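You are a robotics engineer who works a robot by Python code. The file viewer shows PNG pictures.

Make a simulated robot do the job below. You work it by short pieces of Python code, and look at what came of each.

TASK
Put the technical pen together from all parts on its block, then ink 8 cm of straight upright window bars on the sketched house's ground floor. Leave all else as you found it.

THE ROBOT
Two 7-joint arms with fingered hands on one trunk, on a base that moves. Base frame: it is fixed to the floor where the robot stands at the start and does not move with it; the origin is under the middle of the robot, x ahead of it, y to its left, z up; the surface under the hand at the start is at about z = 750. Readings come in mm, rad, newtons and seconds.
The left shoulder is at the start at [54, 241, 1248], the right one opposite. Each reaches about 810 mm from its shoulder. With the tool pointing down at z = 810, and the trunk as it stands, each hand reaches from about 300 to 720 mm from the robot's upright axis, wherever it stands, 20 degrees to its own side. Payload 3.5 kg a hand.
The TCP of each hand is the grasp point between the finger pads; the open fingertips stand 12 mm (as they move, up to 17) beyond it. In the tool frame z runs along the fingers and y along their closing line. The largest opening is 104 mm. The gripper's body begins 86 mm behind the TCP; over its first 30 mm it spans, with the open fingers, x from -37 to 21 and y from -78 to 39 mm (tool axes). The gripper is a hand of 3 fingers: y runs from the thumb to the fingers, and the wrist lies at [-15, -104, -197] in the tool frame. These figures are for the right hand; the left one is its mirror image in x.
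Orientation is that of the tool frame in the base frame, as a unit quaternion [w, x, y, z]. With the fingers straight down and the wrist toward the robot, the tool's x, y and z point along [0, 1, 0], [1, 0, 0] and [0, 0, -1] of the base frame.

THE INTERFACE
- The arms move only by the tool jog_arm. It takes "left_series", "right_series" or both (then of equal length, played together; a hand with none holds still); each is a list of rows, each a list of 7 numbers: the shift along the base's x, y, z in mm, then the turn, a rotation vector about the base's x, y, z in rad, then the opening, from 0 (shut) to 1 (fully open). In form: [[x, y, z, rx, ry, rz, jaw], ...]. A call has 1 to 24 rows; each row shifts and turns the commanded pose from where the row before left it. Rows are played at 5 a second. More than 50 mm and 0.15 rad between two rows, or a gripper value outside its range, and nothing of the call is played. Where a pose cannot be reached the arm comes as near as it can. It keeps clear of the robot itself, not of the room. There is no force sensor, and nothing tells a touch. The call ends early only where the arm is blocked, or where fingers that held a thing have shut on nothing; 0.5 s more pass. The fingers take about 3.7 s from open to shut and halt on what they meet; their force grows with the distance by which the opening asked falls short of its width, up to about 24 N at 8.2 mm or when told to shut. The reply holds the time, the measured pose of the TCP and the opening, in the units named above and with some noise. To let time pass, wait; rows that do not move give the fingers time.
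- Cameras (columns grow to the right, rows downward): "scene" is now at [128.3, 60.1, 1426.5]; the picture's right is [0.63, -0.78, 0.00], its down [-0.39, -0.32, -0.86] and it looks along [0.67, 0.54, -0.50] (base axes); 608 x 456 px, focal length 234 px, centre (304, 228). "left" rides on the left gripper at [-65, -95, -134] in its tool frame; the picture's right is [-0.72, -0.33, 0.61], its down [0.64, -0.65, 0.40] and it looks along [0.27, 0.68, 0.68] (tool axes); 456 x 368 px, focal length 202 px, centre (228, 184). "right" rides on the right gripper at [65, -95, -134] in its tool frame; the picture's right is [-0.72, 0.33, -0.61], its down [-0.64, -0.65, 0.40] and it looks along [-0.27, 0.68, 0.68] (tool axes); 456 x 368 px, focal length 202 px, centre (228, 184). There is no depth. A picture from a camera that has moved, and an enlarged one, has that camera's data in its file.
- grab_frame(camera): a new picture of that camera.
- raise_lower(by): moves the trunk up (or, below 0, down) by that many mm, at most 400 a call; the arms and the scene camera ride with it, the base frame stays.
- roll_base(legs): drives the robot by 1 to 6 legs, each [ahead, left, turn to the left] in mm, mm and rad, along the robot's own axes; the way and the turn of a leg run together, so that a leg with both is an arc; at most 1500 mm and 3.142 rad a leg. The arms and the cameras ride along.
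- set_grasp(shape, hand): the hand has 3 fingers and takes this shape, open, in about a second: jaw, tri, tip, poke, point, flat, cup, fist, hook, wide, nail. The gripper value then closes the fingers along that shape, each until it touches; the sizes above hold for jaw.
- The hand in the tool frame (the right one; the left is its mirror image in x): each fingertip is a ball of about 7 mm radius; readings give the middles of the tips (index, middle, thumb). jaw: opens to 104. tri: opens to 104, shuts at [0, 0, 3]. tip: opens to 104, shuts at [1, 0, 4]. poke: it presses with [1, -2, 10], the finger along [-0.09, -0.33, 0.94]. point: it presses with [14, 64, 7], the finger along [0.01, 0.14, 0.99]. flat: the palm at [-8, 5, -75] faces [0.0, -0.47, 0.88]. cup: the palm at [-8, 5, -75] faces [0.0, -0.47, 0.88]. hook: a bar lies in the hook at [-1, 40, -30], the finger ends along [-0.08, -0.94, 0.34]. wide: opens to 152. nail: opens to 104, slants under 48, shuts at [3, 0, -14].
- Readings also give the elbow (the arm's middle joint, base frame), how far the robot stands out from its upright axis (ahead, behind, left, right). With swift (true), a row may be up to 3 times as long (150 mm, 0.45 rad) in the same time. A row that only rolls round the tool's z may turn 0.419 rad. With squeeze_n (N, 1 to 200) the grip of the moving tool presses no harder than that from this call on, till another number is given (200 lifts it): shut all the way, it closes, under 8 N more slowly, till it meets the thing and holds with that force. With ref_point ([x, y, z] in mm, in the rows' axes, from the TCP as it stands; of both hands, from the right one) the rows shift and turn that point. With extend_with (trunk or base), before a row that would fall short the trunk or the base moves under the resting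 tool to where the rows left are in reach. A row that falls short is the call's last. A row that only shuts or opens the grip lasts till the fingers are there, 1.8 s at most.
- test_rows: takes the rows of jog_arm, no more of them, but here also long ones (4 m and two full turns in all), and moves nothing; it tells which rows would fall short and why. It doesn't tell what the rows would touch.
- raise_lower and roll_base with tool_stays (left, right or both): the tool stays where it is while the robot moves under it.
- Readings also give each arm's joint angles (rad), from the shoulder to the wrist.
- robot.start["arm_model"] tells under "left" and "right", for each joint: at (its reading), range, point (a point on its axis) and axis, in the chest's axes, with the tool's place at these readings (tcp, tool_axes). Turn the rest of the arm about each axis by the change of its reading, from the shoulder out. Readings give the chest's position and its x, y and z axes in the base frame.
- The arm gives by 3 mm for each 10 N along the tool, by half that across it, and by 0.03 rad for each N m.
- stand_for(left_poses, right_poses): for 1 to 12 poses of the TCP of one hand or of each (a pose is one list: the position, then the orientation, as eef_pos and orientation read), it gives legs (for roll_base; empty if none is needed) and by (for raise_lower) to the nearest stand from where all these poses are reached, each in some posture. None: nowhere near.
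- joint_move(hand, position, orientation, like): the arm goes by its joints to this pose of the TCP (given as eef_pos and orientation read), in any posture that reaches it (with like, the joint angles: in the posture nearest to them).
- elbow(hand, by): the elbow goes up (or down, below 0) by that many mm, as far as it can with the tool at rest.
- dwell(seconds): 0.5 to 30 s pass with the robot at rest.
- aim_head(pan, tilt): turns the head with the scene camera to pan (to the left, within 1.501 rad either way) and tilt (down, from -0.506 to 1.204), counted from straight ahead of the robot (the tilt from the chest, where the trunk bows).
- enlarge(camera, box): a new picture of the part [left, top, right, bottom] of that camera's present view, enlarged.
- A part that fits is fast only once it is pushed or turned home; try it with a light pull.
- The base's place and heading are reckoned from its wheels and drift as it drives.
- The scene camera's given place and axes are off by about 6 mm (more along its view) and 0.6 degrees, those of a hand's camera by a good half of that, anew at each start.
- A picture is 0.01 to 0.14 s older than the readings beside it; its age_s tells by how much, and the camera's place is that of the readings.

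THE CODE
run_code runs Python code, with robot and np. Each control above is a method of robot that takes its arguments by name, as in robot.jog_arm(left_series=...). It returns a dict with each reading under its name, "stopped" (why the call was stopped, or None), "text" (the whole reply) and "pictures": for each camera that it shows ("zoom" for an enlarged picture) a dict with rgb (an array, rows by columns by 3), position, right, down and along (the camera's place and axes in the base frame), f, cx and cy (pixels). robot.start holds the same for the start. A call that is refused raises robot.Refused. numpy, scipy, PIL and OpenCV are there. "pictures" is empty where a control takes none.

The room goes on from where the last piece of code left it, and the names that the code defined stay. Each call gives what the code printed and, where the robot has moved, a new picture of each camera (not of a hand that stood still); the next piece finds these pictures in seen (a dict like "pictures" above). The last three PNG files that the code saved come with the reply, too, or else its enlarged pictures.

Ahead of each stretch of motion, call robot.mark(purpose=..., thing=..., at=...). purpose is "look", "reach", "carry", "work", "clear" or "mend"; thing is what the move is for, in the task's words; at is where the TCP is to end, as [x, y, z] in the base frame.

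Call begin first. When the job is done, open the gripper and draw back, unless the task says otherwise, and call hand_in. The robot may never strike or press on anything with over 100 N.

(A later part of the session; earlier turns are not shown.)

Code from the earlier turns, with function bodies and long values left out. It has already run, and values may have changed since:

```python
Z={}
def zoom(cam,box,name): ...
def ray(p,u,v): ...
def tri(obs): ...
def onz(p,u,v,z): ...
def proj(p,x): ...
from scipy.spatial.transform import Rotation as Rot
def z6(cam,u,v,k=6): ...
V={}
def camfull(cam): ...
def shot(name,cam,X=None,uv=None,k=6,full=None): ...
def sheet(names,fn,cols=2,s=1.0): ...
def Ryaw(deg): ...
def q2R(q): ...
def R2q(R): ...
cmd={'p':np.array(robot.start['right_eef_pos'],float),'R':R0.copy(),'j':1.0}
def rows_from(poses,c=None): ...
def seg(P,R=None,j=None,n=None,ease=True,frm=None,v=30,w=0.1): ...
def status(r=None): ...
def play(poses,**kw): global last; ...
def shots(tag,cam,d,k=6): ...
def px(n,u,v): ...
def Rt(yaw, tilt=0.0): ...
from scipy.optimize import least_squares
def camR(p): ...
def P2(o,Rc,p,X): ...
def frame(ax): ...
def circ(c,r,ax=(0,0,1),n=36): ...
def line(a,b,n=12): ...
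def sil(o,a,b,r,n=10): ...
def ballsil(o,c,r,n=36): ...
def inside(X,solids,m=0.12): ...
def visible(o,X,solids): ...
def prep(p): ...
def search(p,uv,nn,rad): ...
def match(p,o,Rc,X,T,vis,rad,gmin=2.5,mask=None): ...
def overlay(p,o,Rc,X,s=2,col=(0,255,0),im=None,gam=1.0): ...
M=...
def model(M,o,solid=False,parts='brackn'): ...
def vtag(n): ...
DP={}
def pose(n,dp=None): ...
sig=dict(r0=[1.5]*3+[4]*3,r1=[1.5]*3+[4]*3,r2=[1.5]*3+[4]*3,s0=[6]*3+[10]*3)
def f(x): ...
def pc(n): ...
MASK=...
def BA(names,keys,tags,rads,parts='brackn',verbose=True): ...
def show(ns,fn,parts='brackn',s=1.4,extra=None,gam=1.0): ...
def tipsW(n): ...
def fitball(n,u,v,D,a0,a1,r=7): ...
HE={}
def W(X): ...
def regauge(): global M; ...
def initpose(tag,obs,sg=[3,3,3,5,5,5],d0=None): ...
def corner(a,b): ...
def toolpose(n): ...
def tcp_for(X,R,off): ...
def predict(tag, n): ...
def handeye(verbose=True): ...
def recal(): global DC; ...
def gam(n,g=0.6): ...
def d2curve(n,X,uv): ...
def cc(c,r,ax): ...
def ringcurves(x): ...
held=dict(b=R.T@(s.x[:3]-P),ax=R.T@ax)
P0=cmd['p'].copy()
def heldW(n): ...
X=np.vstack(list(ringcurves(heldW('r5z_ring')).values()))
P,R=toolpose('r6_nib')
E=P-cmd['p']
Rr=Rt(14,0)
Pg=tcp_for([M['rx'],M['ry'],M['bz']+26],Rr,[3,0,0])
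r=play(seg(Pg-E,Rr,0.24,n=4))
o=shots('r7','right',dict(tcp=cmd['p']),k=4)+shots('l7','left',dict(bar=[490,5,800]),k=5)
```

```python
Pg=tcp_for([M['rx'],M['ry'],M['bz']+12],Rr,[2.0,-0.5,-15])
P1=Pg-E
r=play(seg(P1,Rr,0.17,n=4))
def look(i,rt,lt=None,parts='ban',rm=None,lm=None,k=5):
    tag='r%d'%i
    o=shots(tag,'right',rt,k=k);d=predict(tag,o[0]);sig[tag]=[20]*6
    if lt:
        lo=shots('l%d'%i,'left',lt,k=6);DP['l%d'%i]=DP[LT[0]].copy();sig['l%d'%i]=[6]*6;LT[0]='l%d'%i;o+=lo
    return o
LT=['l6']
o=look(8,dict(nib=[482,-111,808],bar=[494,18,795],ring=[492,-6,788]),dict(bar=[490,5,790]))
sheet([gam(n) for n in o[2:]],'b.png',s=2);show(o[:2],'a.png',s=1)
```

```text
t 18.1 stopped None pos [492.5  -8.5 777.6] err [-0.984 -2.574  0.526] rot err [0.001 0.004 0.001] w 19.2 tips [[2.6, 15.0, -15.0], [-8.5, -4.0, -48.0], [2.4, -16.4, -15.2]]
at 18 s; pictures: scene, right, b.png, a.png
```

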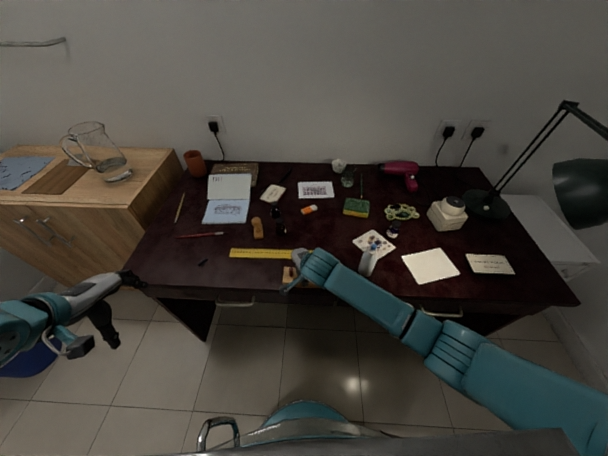

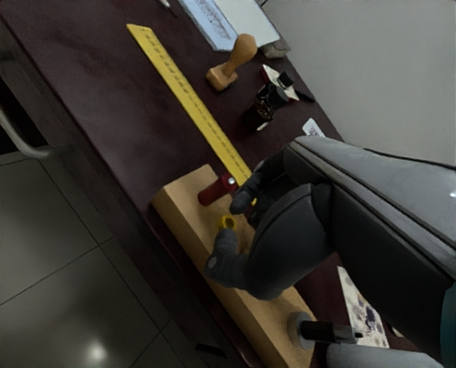

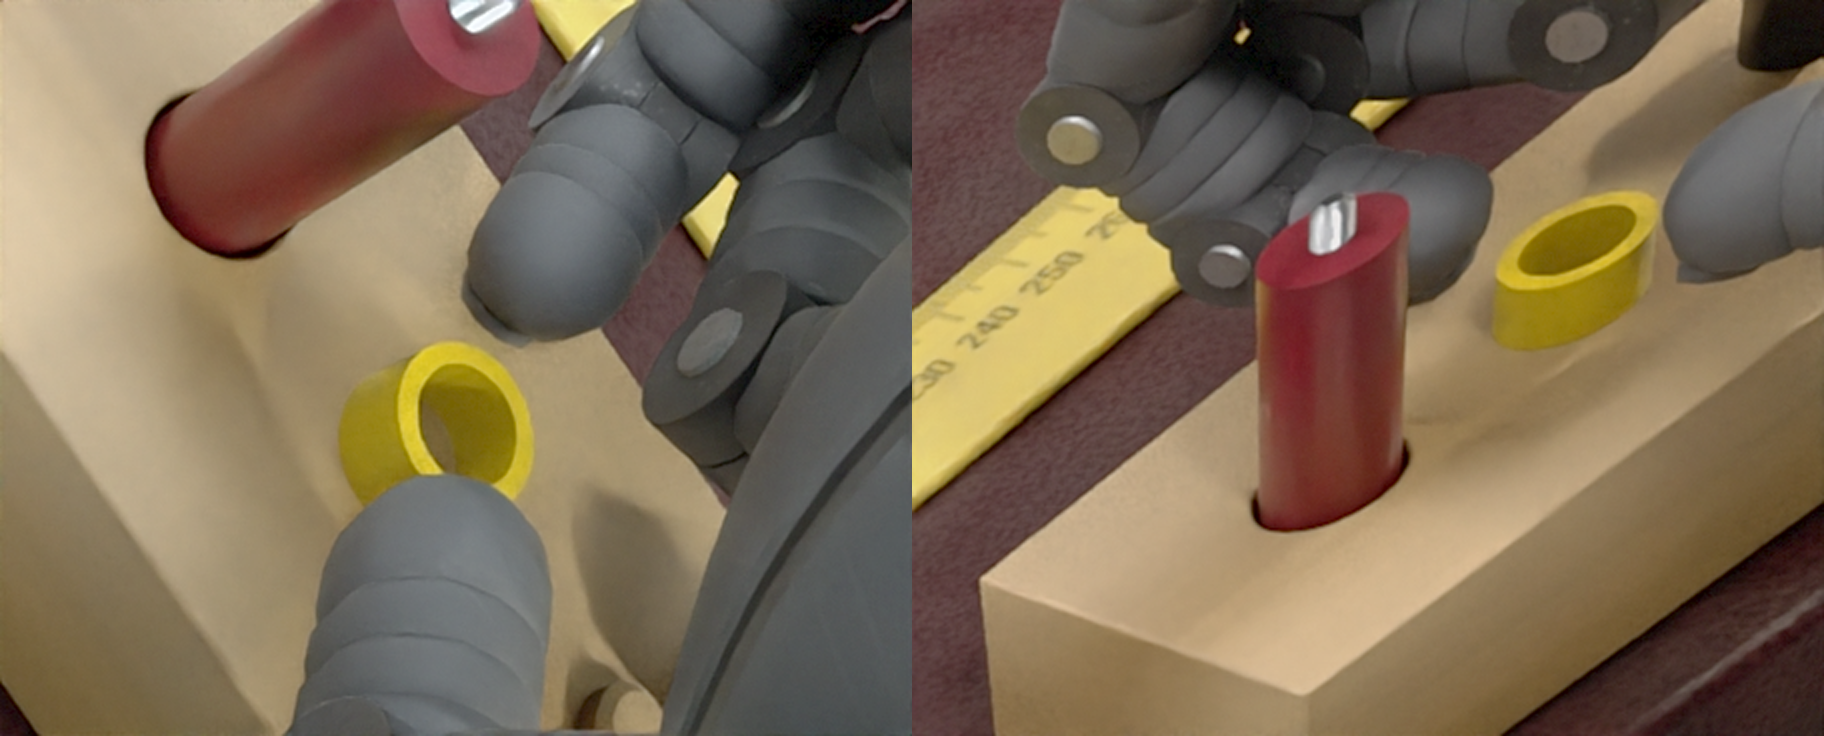

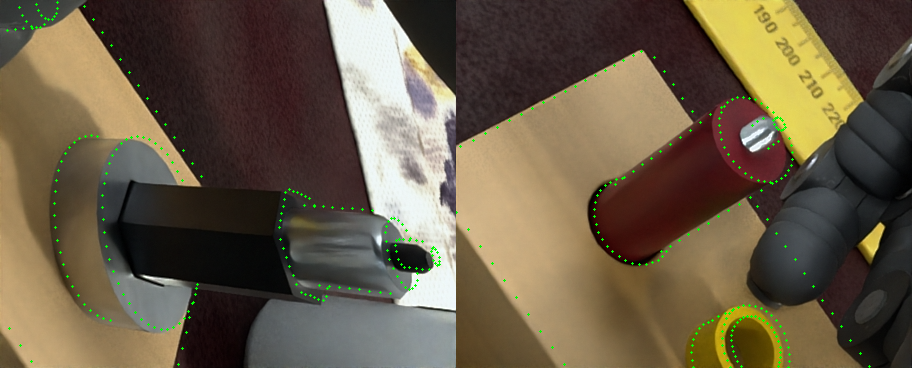

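```python
HE['e']=E.copy()
MASK['r8_bar']=[[(285,310),(300,210),(370,110),(430,40),(456,40),(456,368),(370,368)]]
MASK['r8_ring']=[[(140,368),(160,270),(205,232),(260,240),(285,368)],[(225,175),(230,110),(270,50),(320,0),(456,0),(456,368),(320,368),(315,190)]]
MASK['l8_bar']=[[(45,0),(456,0),(456,150),(372,150),(372,60),(300,70),(280,160),(110,160),(45,80)]]
MASK['r8_nib']=[[(0,0),(100,0),(0,80)]]
BA(o,[],['r8','l8'],[10,7,5,3,2.5],parts='bran')
P,R=toolpose('r8_nib');print('E',P-cmd['p'],'ring in tool',R.T@(np.array([M['rx'],M['ry'],M['bz']])-P))
tp=V['r8_nib']['rd']['tips']
d0=fitball('r8_ring',552/2,256/2,np.linalg.norm(tp[0]-HE['t']),10,215);d2=fitball('r8_ring',447/2,573/2,np.linalg.norm(tp[2]-HE['t']),215,350)
cs=[HE['t']+HE['R']@d*np.linalg.norm(t-HE['t']) for d,t in ((d0,tp[0]),(d2,tp[2]))];print(cs)
tw=[P+R@c for c in cs];print(np.array(tw)-[0,0,M['bz']])
def onplane(n,u,v,P0,N):
    o_,d=ray(pc(n),u,v);return o_+d*((P0-o_)@N)/(d@N)
for dx in (0,3.5): print('thumb nail',R.T@(onplane('l8_bar',(1680-912)/2,280/2,P+R@[2.5+dx,0,0],R[:,0])-P))
print('index nail',R.T@(onplane('r8_ring',497/2,337/2,P+R@[2.5,0,0],R[:,0])-P))
print('index dip pin',tri([(pc('r8_ring'),585/2,68/2),(pc('l8_bar'),(1222-912)/2,268/2)]),R.T@(tri([(pc('r8_ring'),585/2,68/2),(pc('l8_bar'),(1222-912)/2,268/2)])[0]-P))
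show(o[2:],'a.png',s=2,parts='bran',extra=lambda o:np.vstack([ballsil(o,c,q)[0] for c,q in zip(tw,(6.7,7.3))]),gam=0.6)
```

```text
10 679 0.36149794093091026
7 692 0.2583965672608205
5 690 0.25216967858286204
3 689 0.25265101620374847
2.5 687 0.2506012787868394
E [-0.376 -2.52   0.975] ring in tool [ 2.15  -0.584 -2.245]
r8_ring [[275.551 129.647]] r 6.76 n 47 0.6
r8_ring [[220.874 292.908]] r 7.72 n 34 0.21
[array([  3.024,  14.635, -14.434]), array([  1.906, -16.699, -15.283])]
[[506.606  -1.994  12.165]
 [476.48  -10.678  13.065]]
thumb nail [  2.5   -10.937  -4.518]
thumb nail [  6.    -12.67   -7.534]
index nail [ 2.5    8.47  -9.844]
index dip pin (array([523.443,   6.929, 793.649]), [0.03, 0.03]) [  7.602  33.131 -15.637]
at 18 s; pictures: a.png
```

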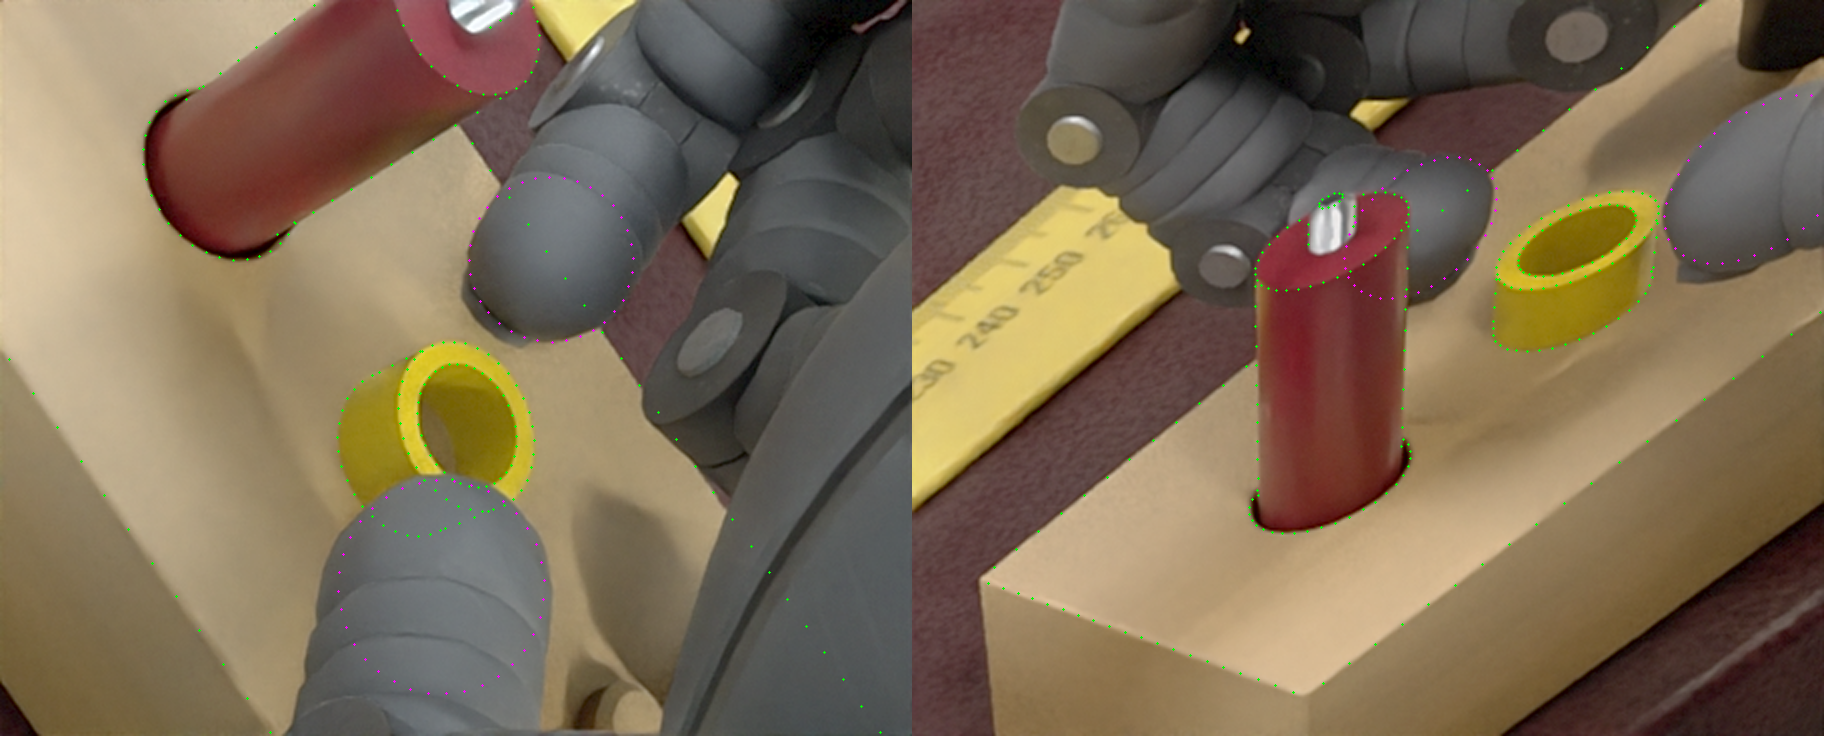

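```python
P0=cmd['p'].copy();P1=P0+Rr@np.array([-0.5,0.2,6.1])
r=play([((P0+2*P1)/3,Rr,0.17),(P1,Rr,0.17),(P1,Rr,0.0),(P1,Rr,0.0)],squeeze_n=4.5)
o=look(9,dict(nib=[482,-111,808],bar=[494,18,795],ring=[492,-6,788]),dict(bar=[490,5,790]))
show(o[2:],'a.png',s=2,parts='r',gam=0.6)
```

```text
t 20.3 stopped None pos [494.8  -6.7 773.1] err [ 1.001 -0.337  2.126] rot err [ 0.004 -0.001  0.001] w 10.4 tips [[3.5, 10.8, -13.8], [-7.5, -4.6, -55.3], [2.2, -12.7, -16.3]]
at 20 s; pictures: scene, right, a.png
```

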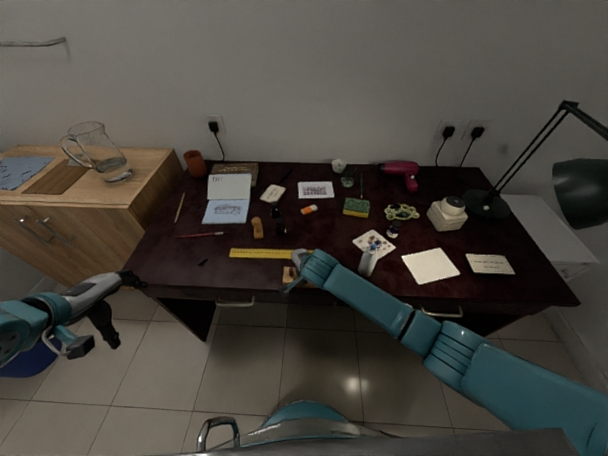

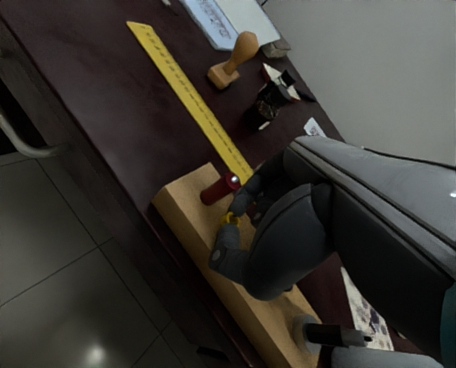

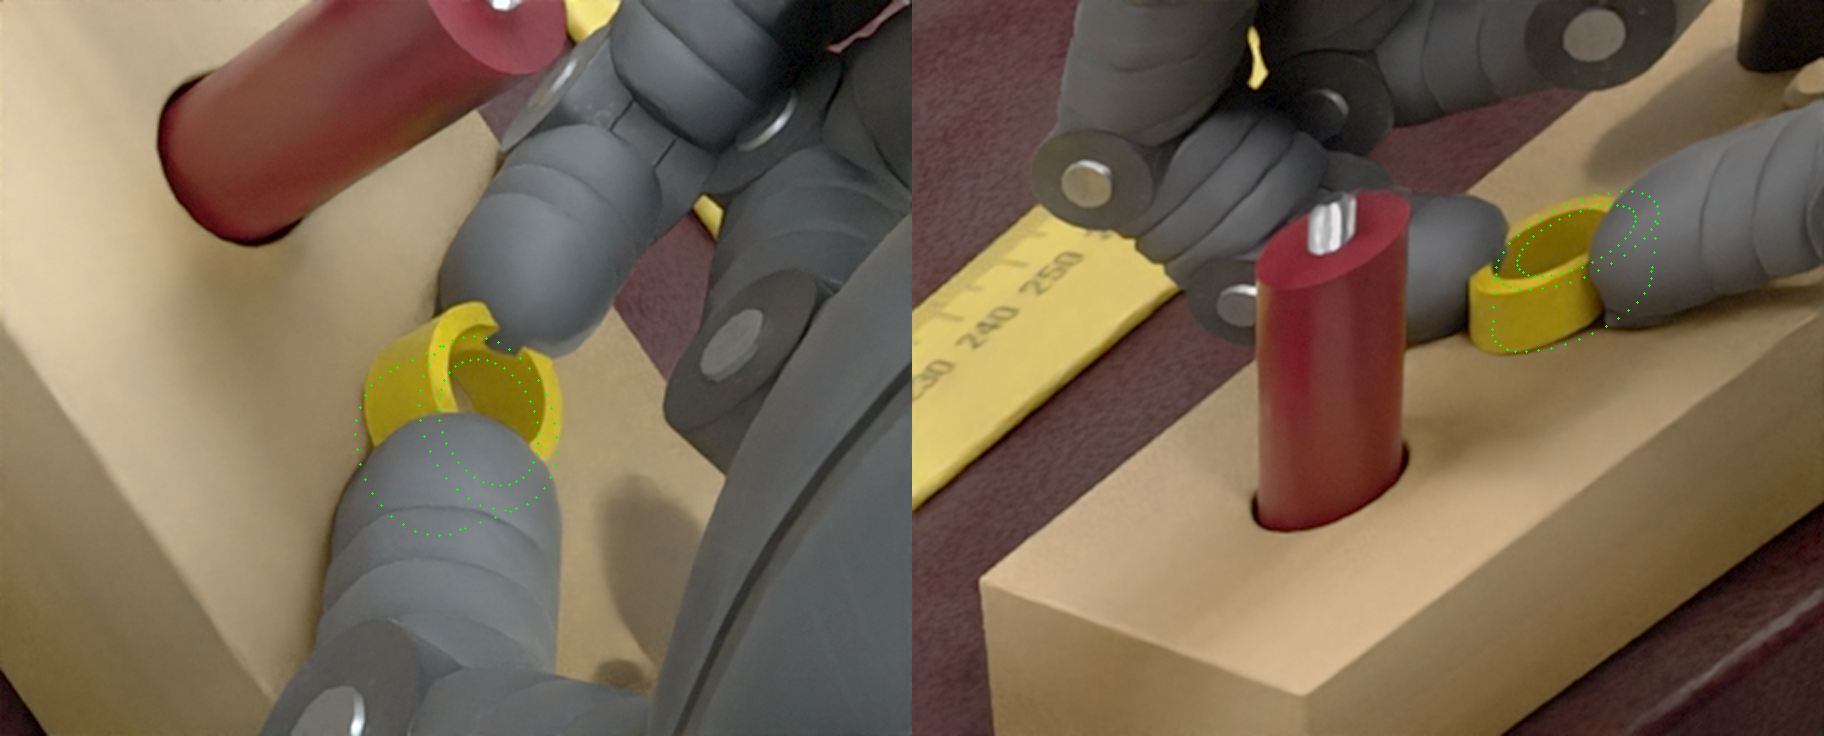

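```python
robot.mark(purpose="carry", thing="yellow ring onto the nib section", at=[483,-114,815])
P0=cmd['p'].copy()
r=play([(P0+[0,0,4],Rr,0.0),(P0+[0,0,11],Rr,0.0),(P0+[0,0,17],Rr,0.0)])
o=look(10,dict(nib=[482,-111,808],bar=[494,18,795],ring=[492,-6,802]),dict(bar=[490,5,800]))
sheet([gam(n) for n in o[2:]],'a.png',s=2)
```

```text
t 21.3 stopped None pos [492.7  -6.2 787.2] err [-1.099  0.163 -0.774] rot err [ 0.001  0.002 -0.001] w 9.9 tips [[3.5, 10.8, -13.8], [-7.8, -3.6, -55.8], [2.2, -12.7, -16.3]]
at 21 s; pictures: scene, right, a.png
```

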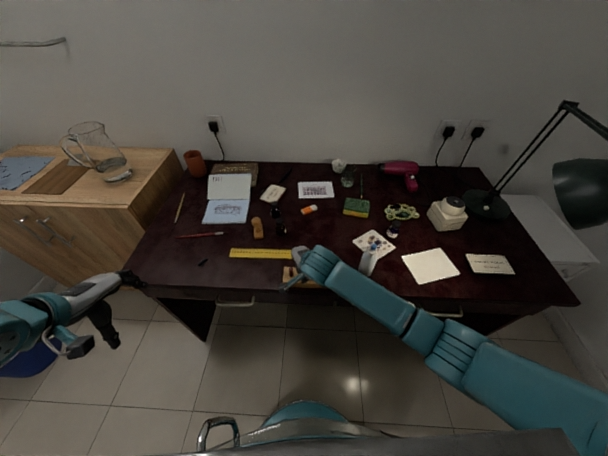

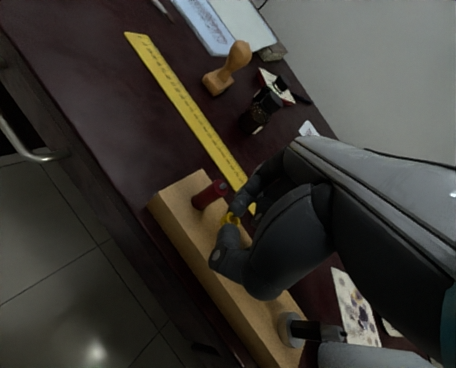

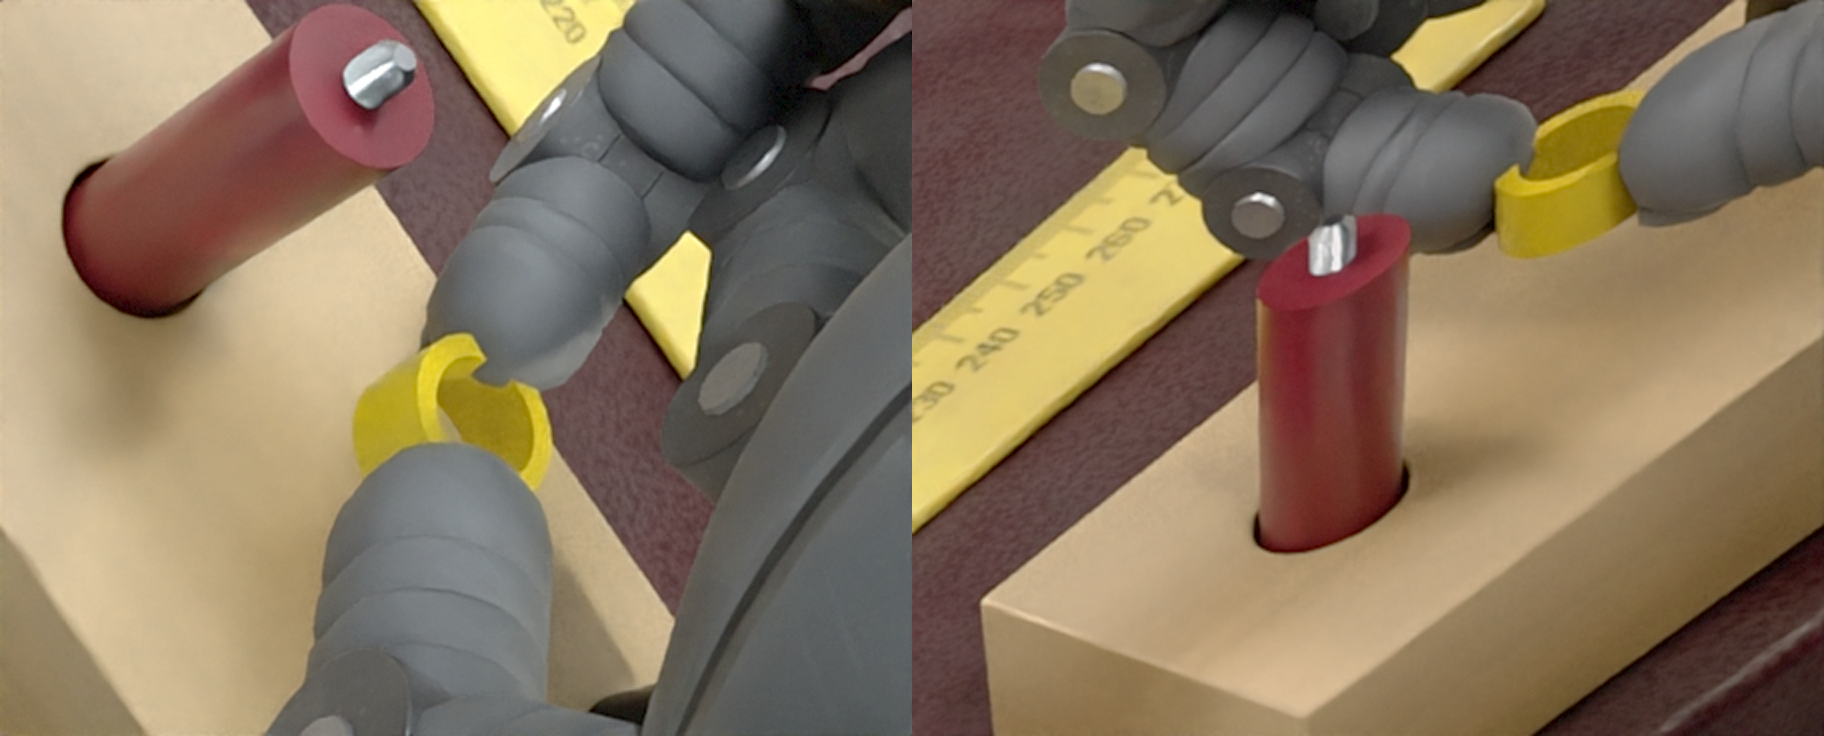

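```python
MASK['r10_bar']=[[(300,368),(300,250),(345,170),(400,70),(456,40),(456,368)]]
MASK['r10_ring']=[[(125,368),(160,250),(175,190),(210,165),(215,130),(245,80),(310,0),(456,0),(456,368),(320,368),(330,210),(300,180),(280,210),(280,368)]]
MASK['l10_bar']=[[(55,0),(456,0),(456,120),(330,135),(140,135),(55,60)]]
MASK['r10_nib']=[[(0,0),(100,0),(0,80)]]
BA(o,[],['r10','l10'],[10,7,5,3,2.5],parts='ban')
def axis_of(x): a=np.array([x[3],x[4],1.]);return a/np.linalg.norm(a)
def ringm(x,o):
    a=axis_of(x);b=x[:3];t=b+8.07*a
    return [circ(t,6.73,a,48),circ(t,4.9,a,48),circ(b,6.73,a,48)]+sil(o,b,t,6.73,6),[(b,t,6.73,6.73)]
def XT(C): return np.vstack([c[0] for c in C]),np.vstack([c[1] for c in C])
def fitpart(fn,x0,ns,masks={},rads=(7,5,3,2.5),prior=None,gmin=2.5):
    x=np.array(x0,float);prior=np.array(prior if prior is not None else [5,5,5,.2,.2]+[5]*(len(x0)-5))
    for rad in rads:
        Mt={}
        for n in ns:
            o,Rc=pose(n);C,S=fn(x,o);X,T=XT(C);Mt[n]=match(V[n],o,Rc,X,T,visible(o,X,S),rad,mask=masks.get(n),gmin=gmin)
        def f(y):
            res=[(y-x0)/prior]
            for n in ns:
                o,Rc=pose(n);idx,mm,nn=Mt[n];res.append(((P2(o,Rc,V[n],XT(fn(y,o)[0])[0][idx])-mm)*nn).sum(1))
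            return np.concatenate(res)
        s=least_squares(f,x,loss='soft_l1',f_scale=0.6,x_scale=prior);x=s.x
    print('fit',x,'sd',0.5*np.sqrt(np.diag(np.linalg.inv(s.jac.T@s.jac))),'n',len(s.fun),'med',np.median(np.abs(s.fun)).round(2));return x
def showpart(fn,x,ns,f,s=2,g=0.6,parts=None):
    ims=[]
    for n in ns:
        o,Rc=pose(n);C,S=fn(x,o);X,T=XT(C);im=overlay(V[n],o,Rc,X[visible(o,X,S)],s=s,col=(255,0,255),gam=g)
        if parts:
            X,T,S2=model(M,o,True,parts);im=overlay(V[n],o,Rc,X[visible(o,X,S+S2)],s=s,im=im)
        ims.append(im)
    sheet(ims,f,cols=min(2,len(ims)))
def sethold(x,n):
    P,R=toolpose(n);held.update(b=R.T@(x[:3]-P),ax=R.T@axis_of(x));print('held',held,'E',P-cmd['p'])
t0=tri([(pc('r10_ring'),485/2,421/2),(pc('l10_bar'),(1578-912)/2,143/2)]);print(t0)
mk={'r10_ring':[[(160,368),(170,245),(205,220),(240,220),(275,250),(280,368)],[(235,160),(245,185),(255,200),(275,197),(300,150)]],'l10_bar':[[(350,75),(365,45),(456,0),(456,120),(362,112)],[(250,50),(313,55),(311,88),(292,90),(250,120)]]}
x=fitpart(ringm,np.r_[t0[0]-[0,0,8.07],0,0],['r10_ring','l10_bar'],mk);sethold(x,'r10_nib')
showpart(ringm,x,['r10_ring','l10_bar'],'a.png',parts='ba')
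```

```text
10 542 0.44564390187610914
7 544 0.29081511594378406
5 543 0.2675993549455403
3 541 0.2820449671947291
2.5 540 0.2616595696942411
(array([492.624,  -6.093, 803.055]), [0.14, 0.14])
fit [491.833  -5.988 795.436   0.077   0.027] sd [0.046 0.029 0.038 0.004 0.003] n 152 med 0.25
held {'b': array([ 2.756, -0.74 , -7.498]), 'ax': array([ 0.011,  0.08 , -0.997])} E [-0.59  -2.103 -0.042]
at 21 s; pictures: a.png
```

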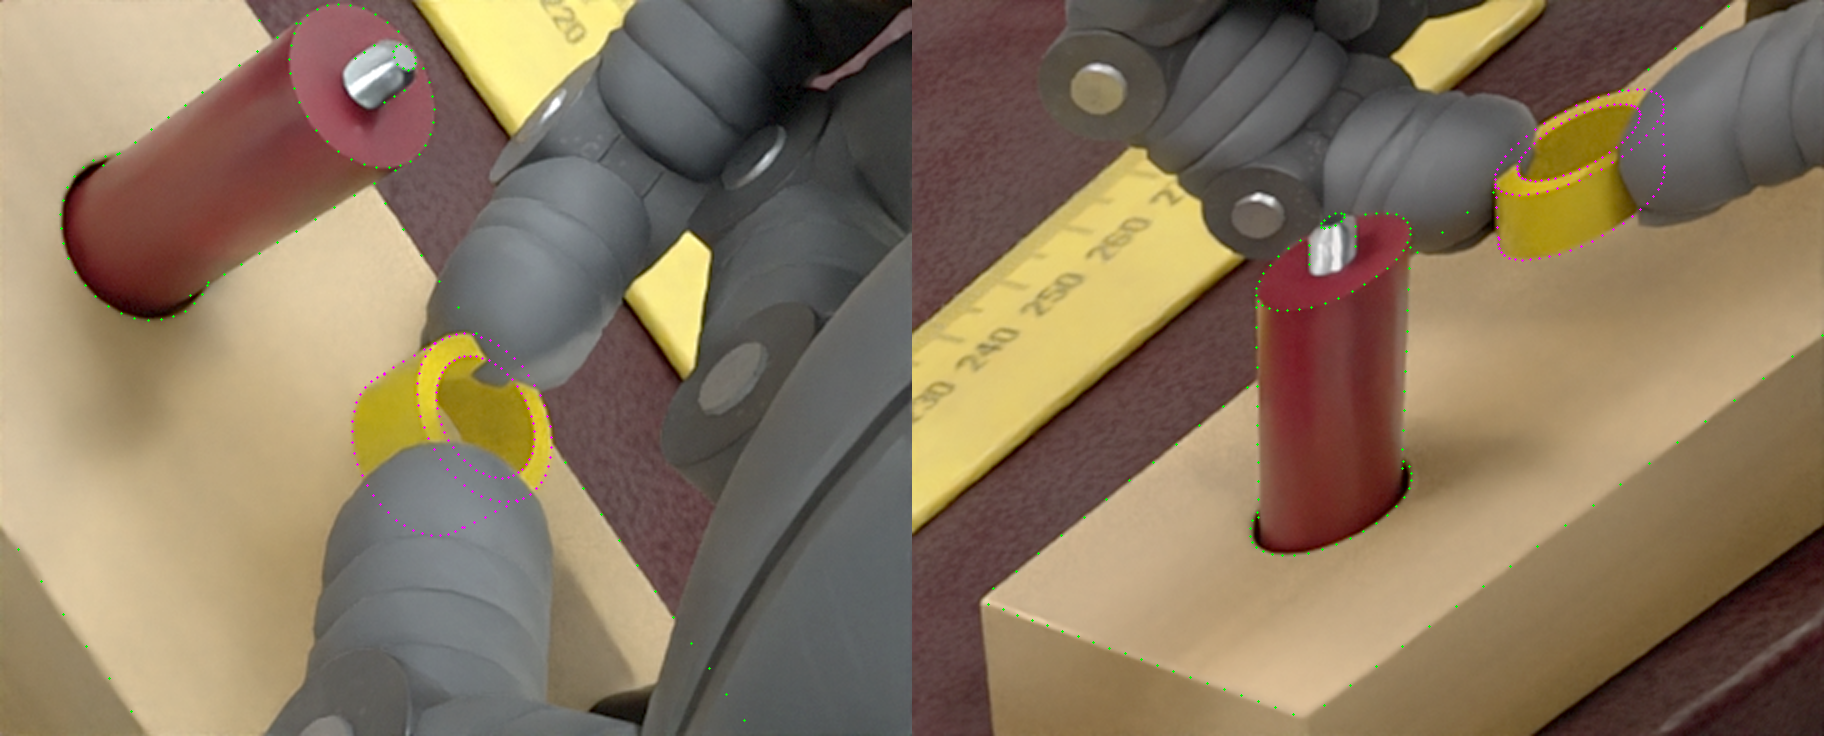

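```python
def upright(yaw,ax=None):
    R=Ryaw(yaw);a=R@(held['ax'] if ax is None else ax);v=np.cross(a,[0,0,1.]);return Rot.from_rotvec(v/ (np.linalg.norm(v)+1e-12)*np.arcsin(np.linalg.norm(v))).as_matrix()@R
def bez(ctrl,R=None,j=None,n=8,jf=1.0):
    from math import comb
    pts=[cmd['p']]+[np.array(c,float) for c in ctrl];k=len(pts)-1;Ra,j0=cmd['R'],cmd['j']
    R=Ra if R is None else R;j=j0 if j is None else j;rv=Rot.from_matrix(R@Ra.T).as_rotvec();out=[]
    for i in range(1,n+1):
        s=i/n;t=0.5*s+0.5*s*s*(3-2*s)
        out.append((sum(comb(k,a)*t**a*(1-t)**(k-a)*pts[a] for a in range(k+1)),Rot.from_rotvec(rv*s*s*(3-2*s)).as_matrix()@Ra,j0+(j-j0)*min(1,s/jf)))
    return out
E=np.array([-0.55,-2.2,0.1]);HE['e']=E.copy()
Ru=upright(14);Pt=tcp_for([M['nx'],M['ny'],M['nz']+2.5],Ru,held['b'])-E
r=play(bez([cmd['p']+[0,-8,45],Pt+[0,10,30],Pt],Ru,n=9))
o=look(11,dict(nib=[483,-111,812],end=[478,-120,780],bar=[494,18,795],mid=[490,-55,785]))
show(o,'a.png',parts='backn',extra=lambda o:XT(ringm(heldW('r11_nib'),o)[0])[0],gam=0.7)
```

```text
t 23.6 stopped None pos [ 483.4 -113.5  826. ] err [-1.917 -2.451 -0.527] rot err [-0.002  0.     0.003] w 10.1 tips [[4.1, 11.3, -14.5], [-9.3, -3.1, -56.6], [3.3, -13.5, -15.6]]
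at 24 s; pictures: scene, right, a.png
```

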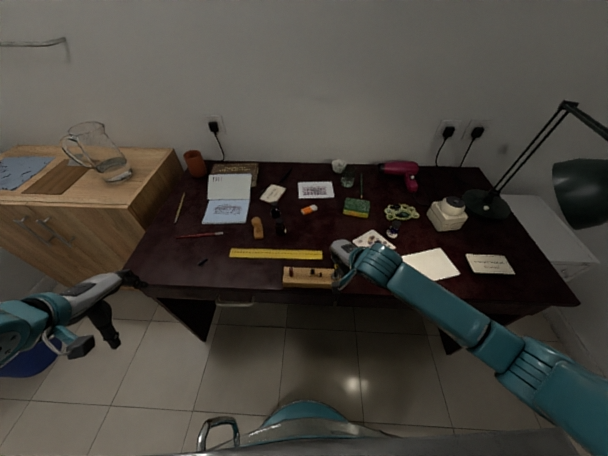

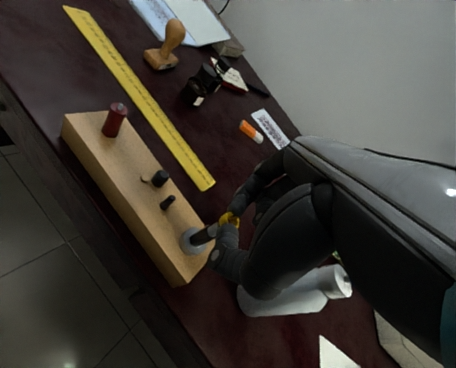

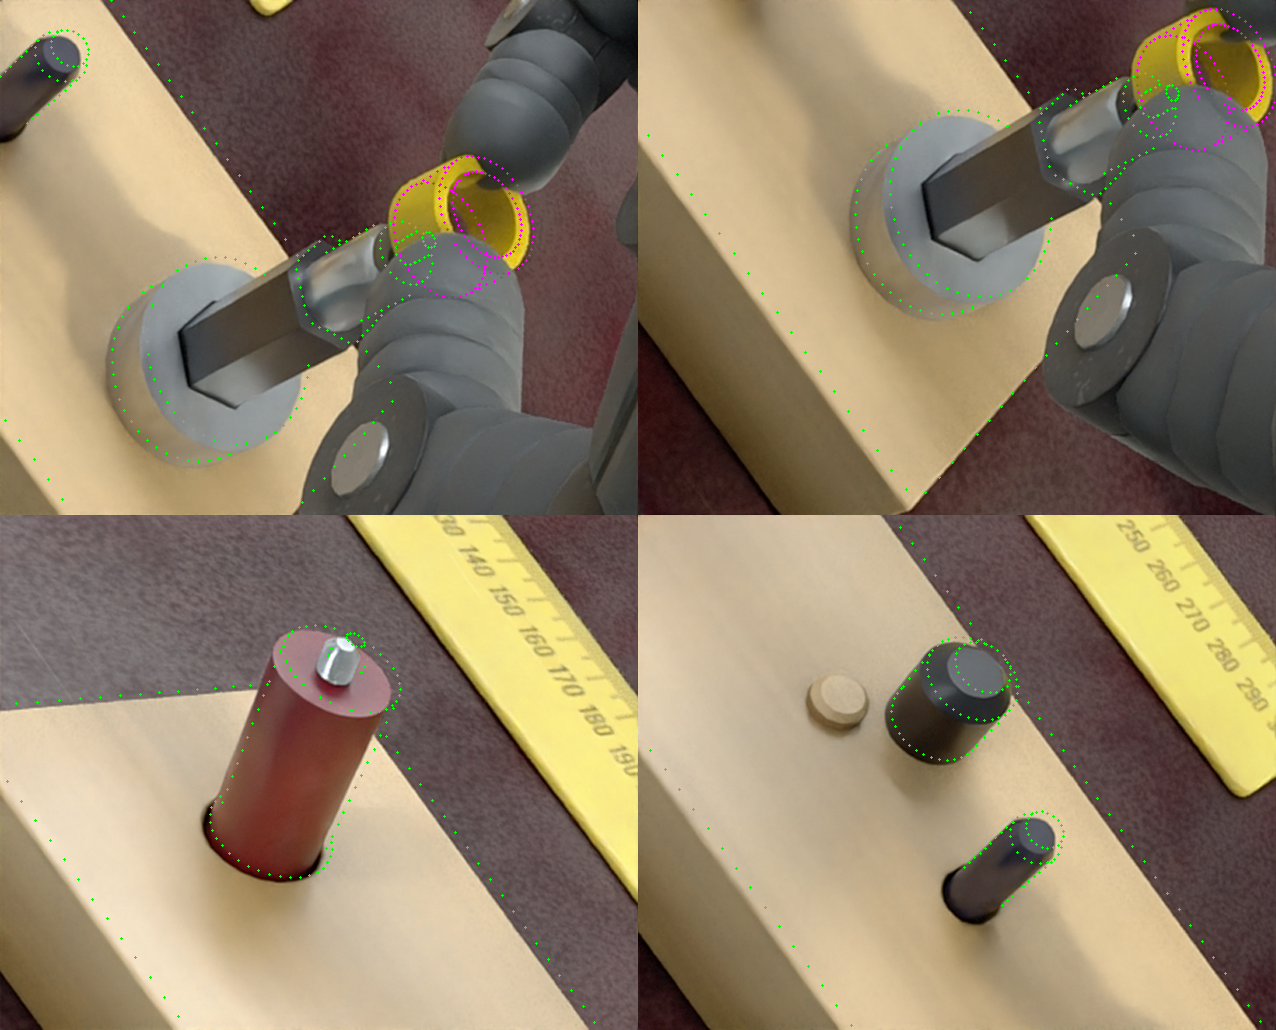

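```python
MASK['r11_nib']=[[(210,368),(225,300),(255,270),(258,205),(275,180),(272,140),(315,105),(320,40),(350,0),(456,0),(456,368)]]
MASK['r11_end']=[[(285,280),(295,200),(328,160),(330,100),(350,75),(345,35),(400,0),(456,0),(456,368),(400,368)]]
BA(o,[],['r11'],[10,7,5,3,2.5],parts='backn')
mk={'r11_nib':[[(255,260),(262,200),(290,170),(325,163),(360,185),(378,220),(378,300)],[(335,105),(338,135),(360,145),(385,140),(410,90)]],'r11_end':[[(328,160),(335,95),(363,65),(398,58),(433,80),(452,115),(452,200)],[(408,0),(411,30),(433,40),(456,35),(456,0)]]}
x0=heldW('r11_nib');print(x0)
x=fitpart(ringm,x0,['r11_nib','r11_end'],mk,rads=(4,3,2.5),prior=[.3,.3,.3,.05,.05]);
print('offset to spigot',x[:3]-[M['nx'],M['ny'],M['nz']])
showpart(ringm,x,['r11_nib'],'a.png',parts='bn')
```

```text
10 630 0.44146739264923485
7 632 0.2826479915340585
5 630 0.2510079689045676
3 626 0.25375616411240465
2.5 623 0.24985601726947135
[ 483.466 -111.605  834.032   -0.001   -0.002]
fit [ 483.238 -110.902  834.038   -0.052   -0.031] sd [0.118 0.036 0.101 0.005 0.003] n 136 med 0.2
offset to spigot [0.416 0.074 2.468]
at 24 s; pictures: a.png
```

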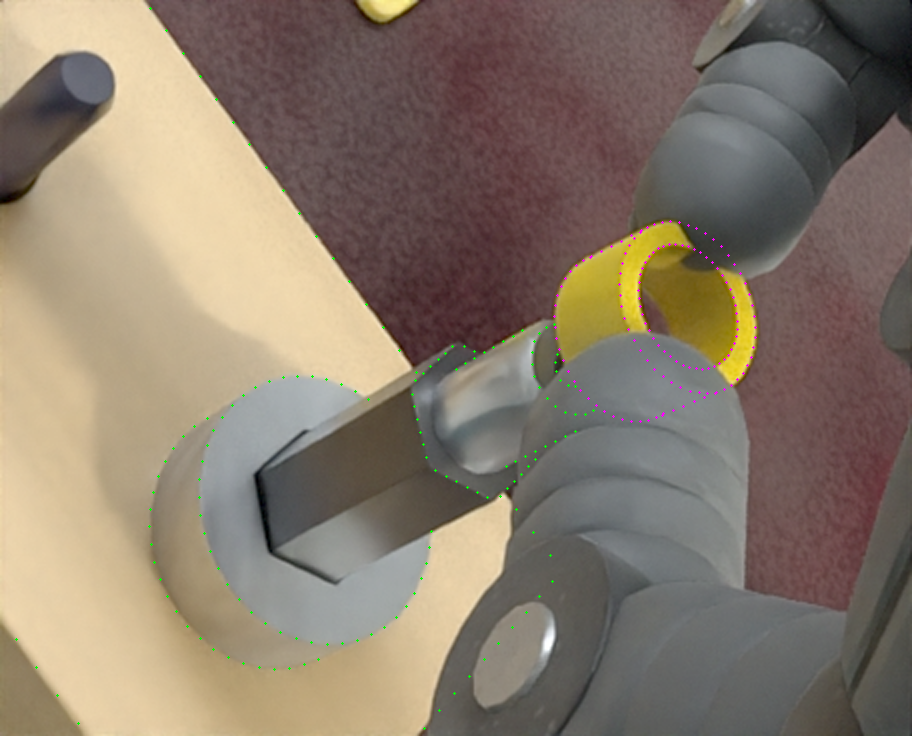

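```python
P0=cmd['p'].copy()+[-0.3,0,0];Ru=cmd['R']
r=play([(P0+[0,0,-dz],Ru,0.0) for dz in (3,6,8,10,12)])
o=look(12,dict(nib=[483,-111,812],bar=[494,18,795],mid=[490,-55,785]))
BA(o,[],['r12'],[10,7,5,3],parts='backs',verbose=False)
x0=heldW('r12_nib');print(x0)
showpart(ringm,x0,['r12_nib'],'a.png',parts='bn')
```

```text
t 24.9 stopped None pos [ 484.4 -112.6  814.2] err [-0.617 -1.551 -0.327] rot err [-0.002  0.     0.003] w 10.1 tips [[4.1, 11.3, -14.5], [-9.3, -3.1, -56.6], [3.3, -13.5, -15.6]]
[ 483.26  -110.672  822.416   -0.002   -0.003]
at 25 s; pictures: scene, right, a.png
```

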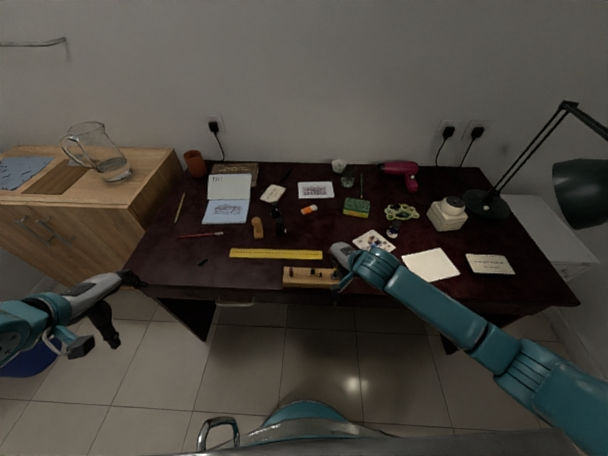

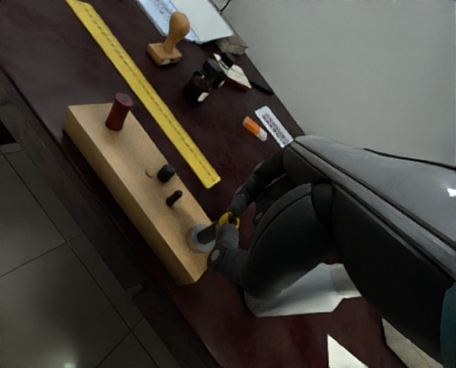

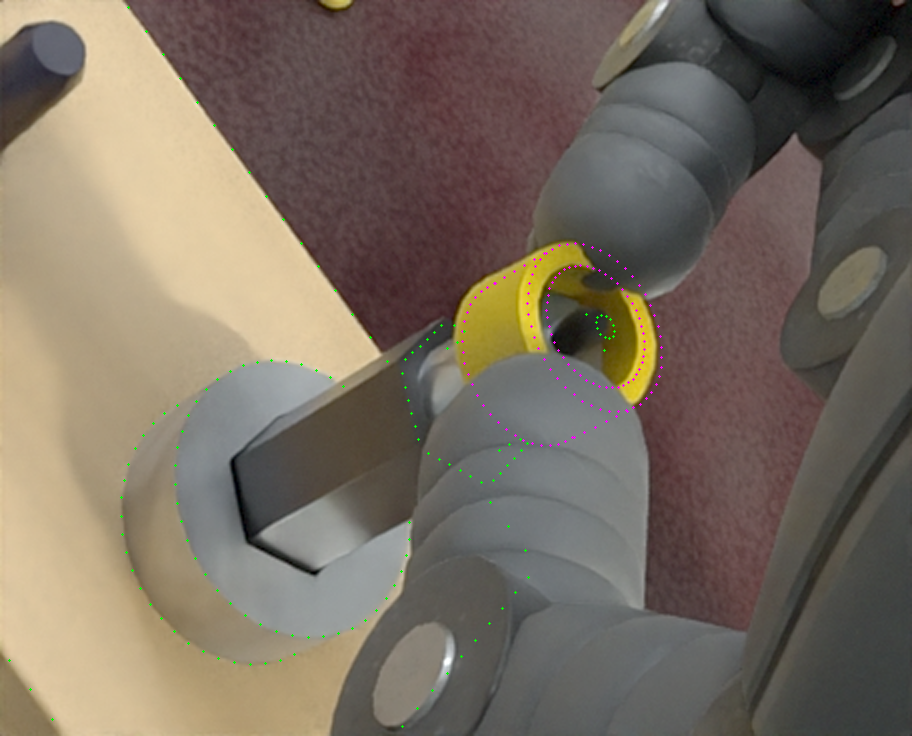

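```python
P0=cmd['p'].copy()+[-0.15,-0.15,0]
r=play([(P0+[0,0,-dz],Ru,0.0) for dz in (2.5,5,7,8.5)])
robot.mark(purpose="clear", thing="yellow ring", at=[484,-112,840])
r=play([(cmd['p'].copy(),Ru,0.2)])
o=look(13,dict(nib=[483,-111,812],bar=[494,18,795],mid=[490,-55,785]))
BA(o,[],['r13'],[10,7,5,3],parts='backs',verbose=False)
showpart(ringm,np.array([M['nx'],M['ny'],M['hz'],0,0]),['r13_nib'],'a.png',parts='bn')
```

```text
t 25.9 stopped None pos [ 484.3 -112.9  806. ] err [-0.567 -1.701 -0.027] rot err [-0.002  0.     0.003] w 10.1 tips [[4.1, 11.3, -14.5], [-9.3, -3.1, -56.6], [3.3, -13.5, -15.6]]
t 27.4 stopped None pos [ 484.4 -113.3  806. ] err [-0.467 -2.101 -0.027] rot err [-0.002  0.     0.003] w 20.5 tips [[2.5, 16.5, -14.2], [-7.5, -3.8, -47.5], [1.5, -18.0, -14.6]]
at 27 s; pictures: scene, right, a.png
```

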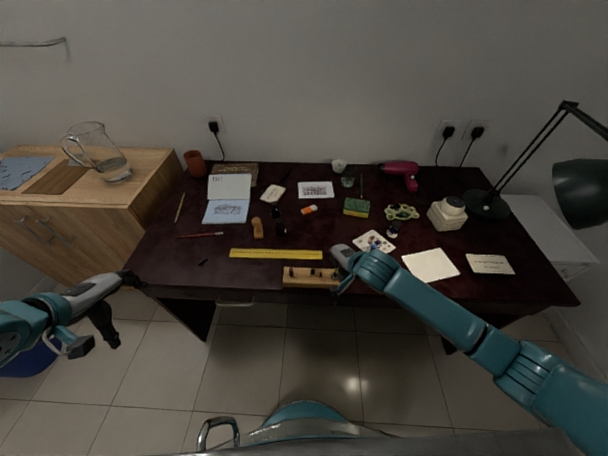

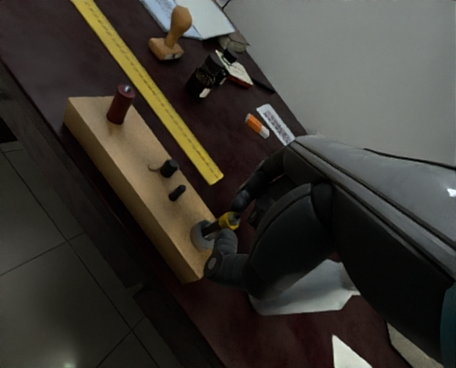

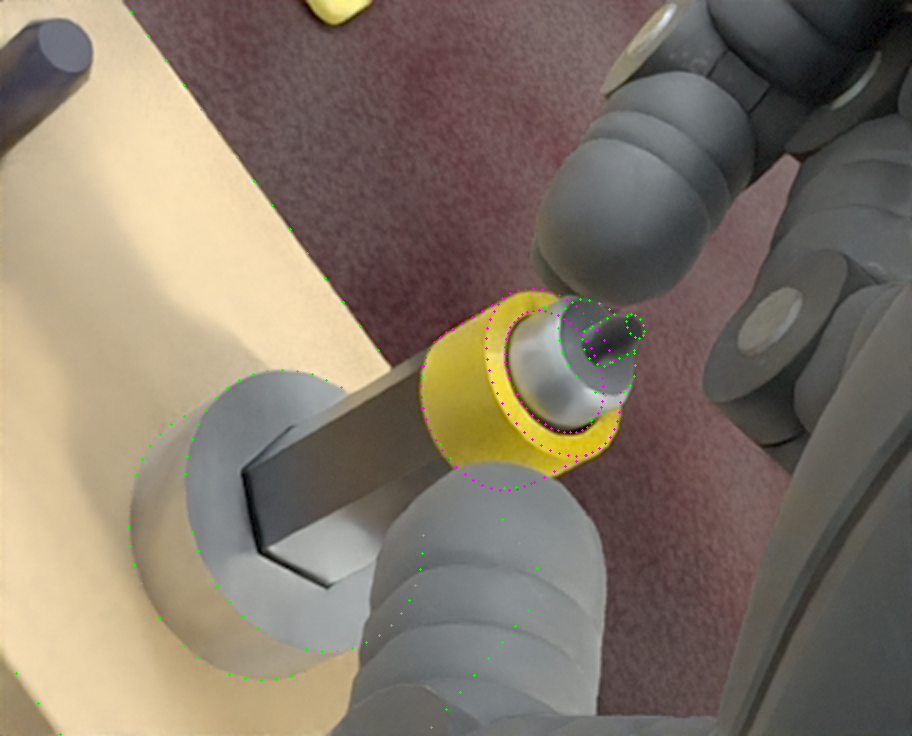

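```python
V['s0_bottle']=dict(Z['bottle'],cam='scene');V['r0_cardr']=dict(Z['cardr'],cam='right')
print('bottle top',tri([(pc('s0_bottle'),297,181),(pc('r0_cardr'),198,331)]))
P,R=toolpose('r13_nib');E=P-cmd['p'];print(E);E=np.array([-0.2,-2.1,0.1]);HE['e']=E.copy()
robot.mark(purpose="reach", thing="ink cartridge", at=[487,-68,796])
Rk=Rt(10,0)
Pt=tcp_for([M['kx'],M['ky'],830],Rk,[0.7,-0.6,0])-E
r=play(bez([cmd['p']+[0,0,28],Pt],Rk,n=5))
r=robot.set_grasp(shape='tip',hand='right');last=r;cmd['j']=1.0;status()
Pt=tcp_for([M['kx'],M['ky'],792.5+6],Rk,[0.7,-0.6,3.5])-E
r=play(seg(Pt,Rk,0.18,n=8))
o=look(14,dict(nib=[483,-111,808],bar=[494,18,795],mid=[487,-67,795]))
show(o,'a.png',parts='backn',gam=0.7)
```

```text
bottle top (array([ 513.674, -212.615,  888.274]), [1.24, 1.24])
[ 0.274 -2.892  1.098]
t 28.8 stopped None pos [486.9 -66.6 830.5] err [-1.127 -0.901  0.6  ] rot err [ 0.002 -0.001 -0.   ] w 20.5 tips [[2.5, 16.5, -14.2], [-8.2, -4.2, -47.2], [1.5, -18.0, -14.6]]
t 29.7 stopped None pos [487.1 -67.1 830.4] err [-0.927 -1.401  0.5  ] rot err [ 0.003 -0.003 -0.   ] w 94.3 tips [[0.3, 55.8, 3.1], [-8.2, -4.2, -47.2], [0.8, -58.1, 3.1]]
t 31.8 stopped None pos [488.5 -66.2 802. ] err [ 0.473 -0.501  0.1  ] rot err [ 0.003 -0.003 -0.   ] w 25.8 tips [[0.9, 16.6, 2.7], [-9.1, -3.8, -47.9], [0.1, -21.3, 2.9]]
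at 32 s; pictures: scene, right, a.png
```

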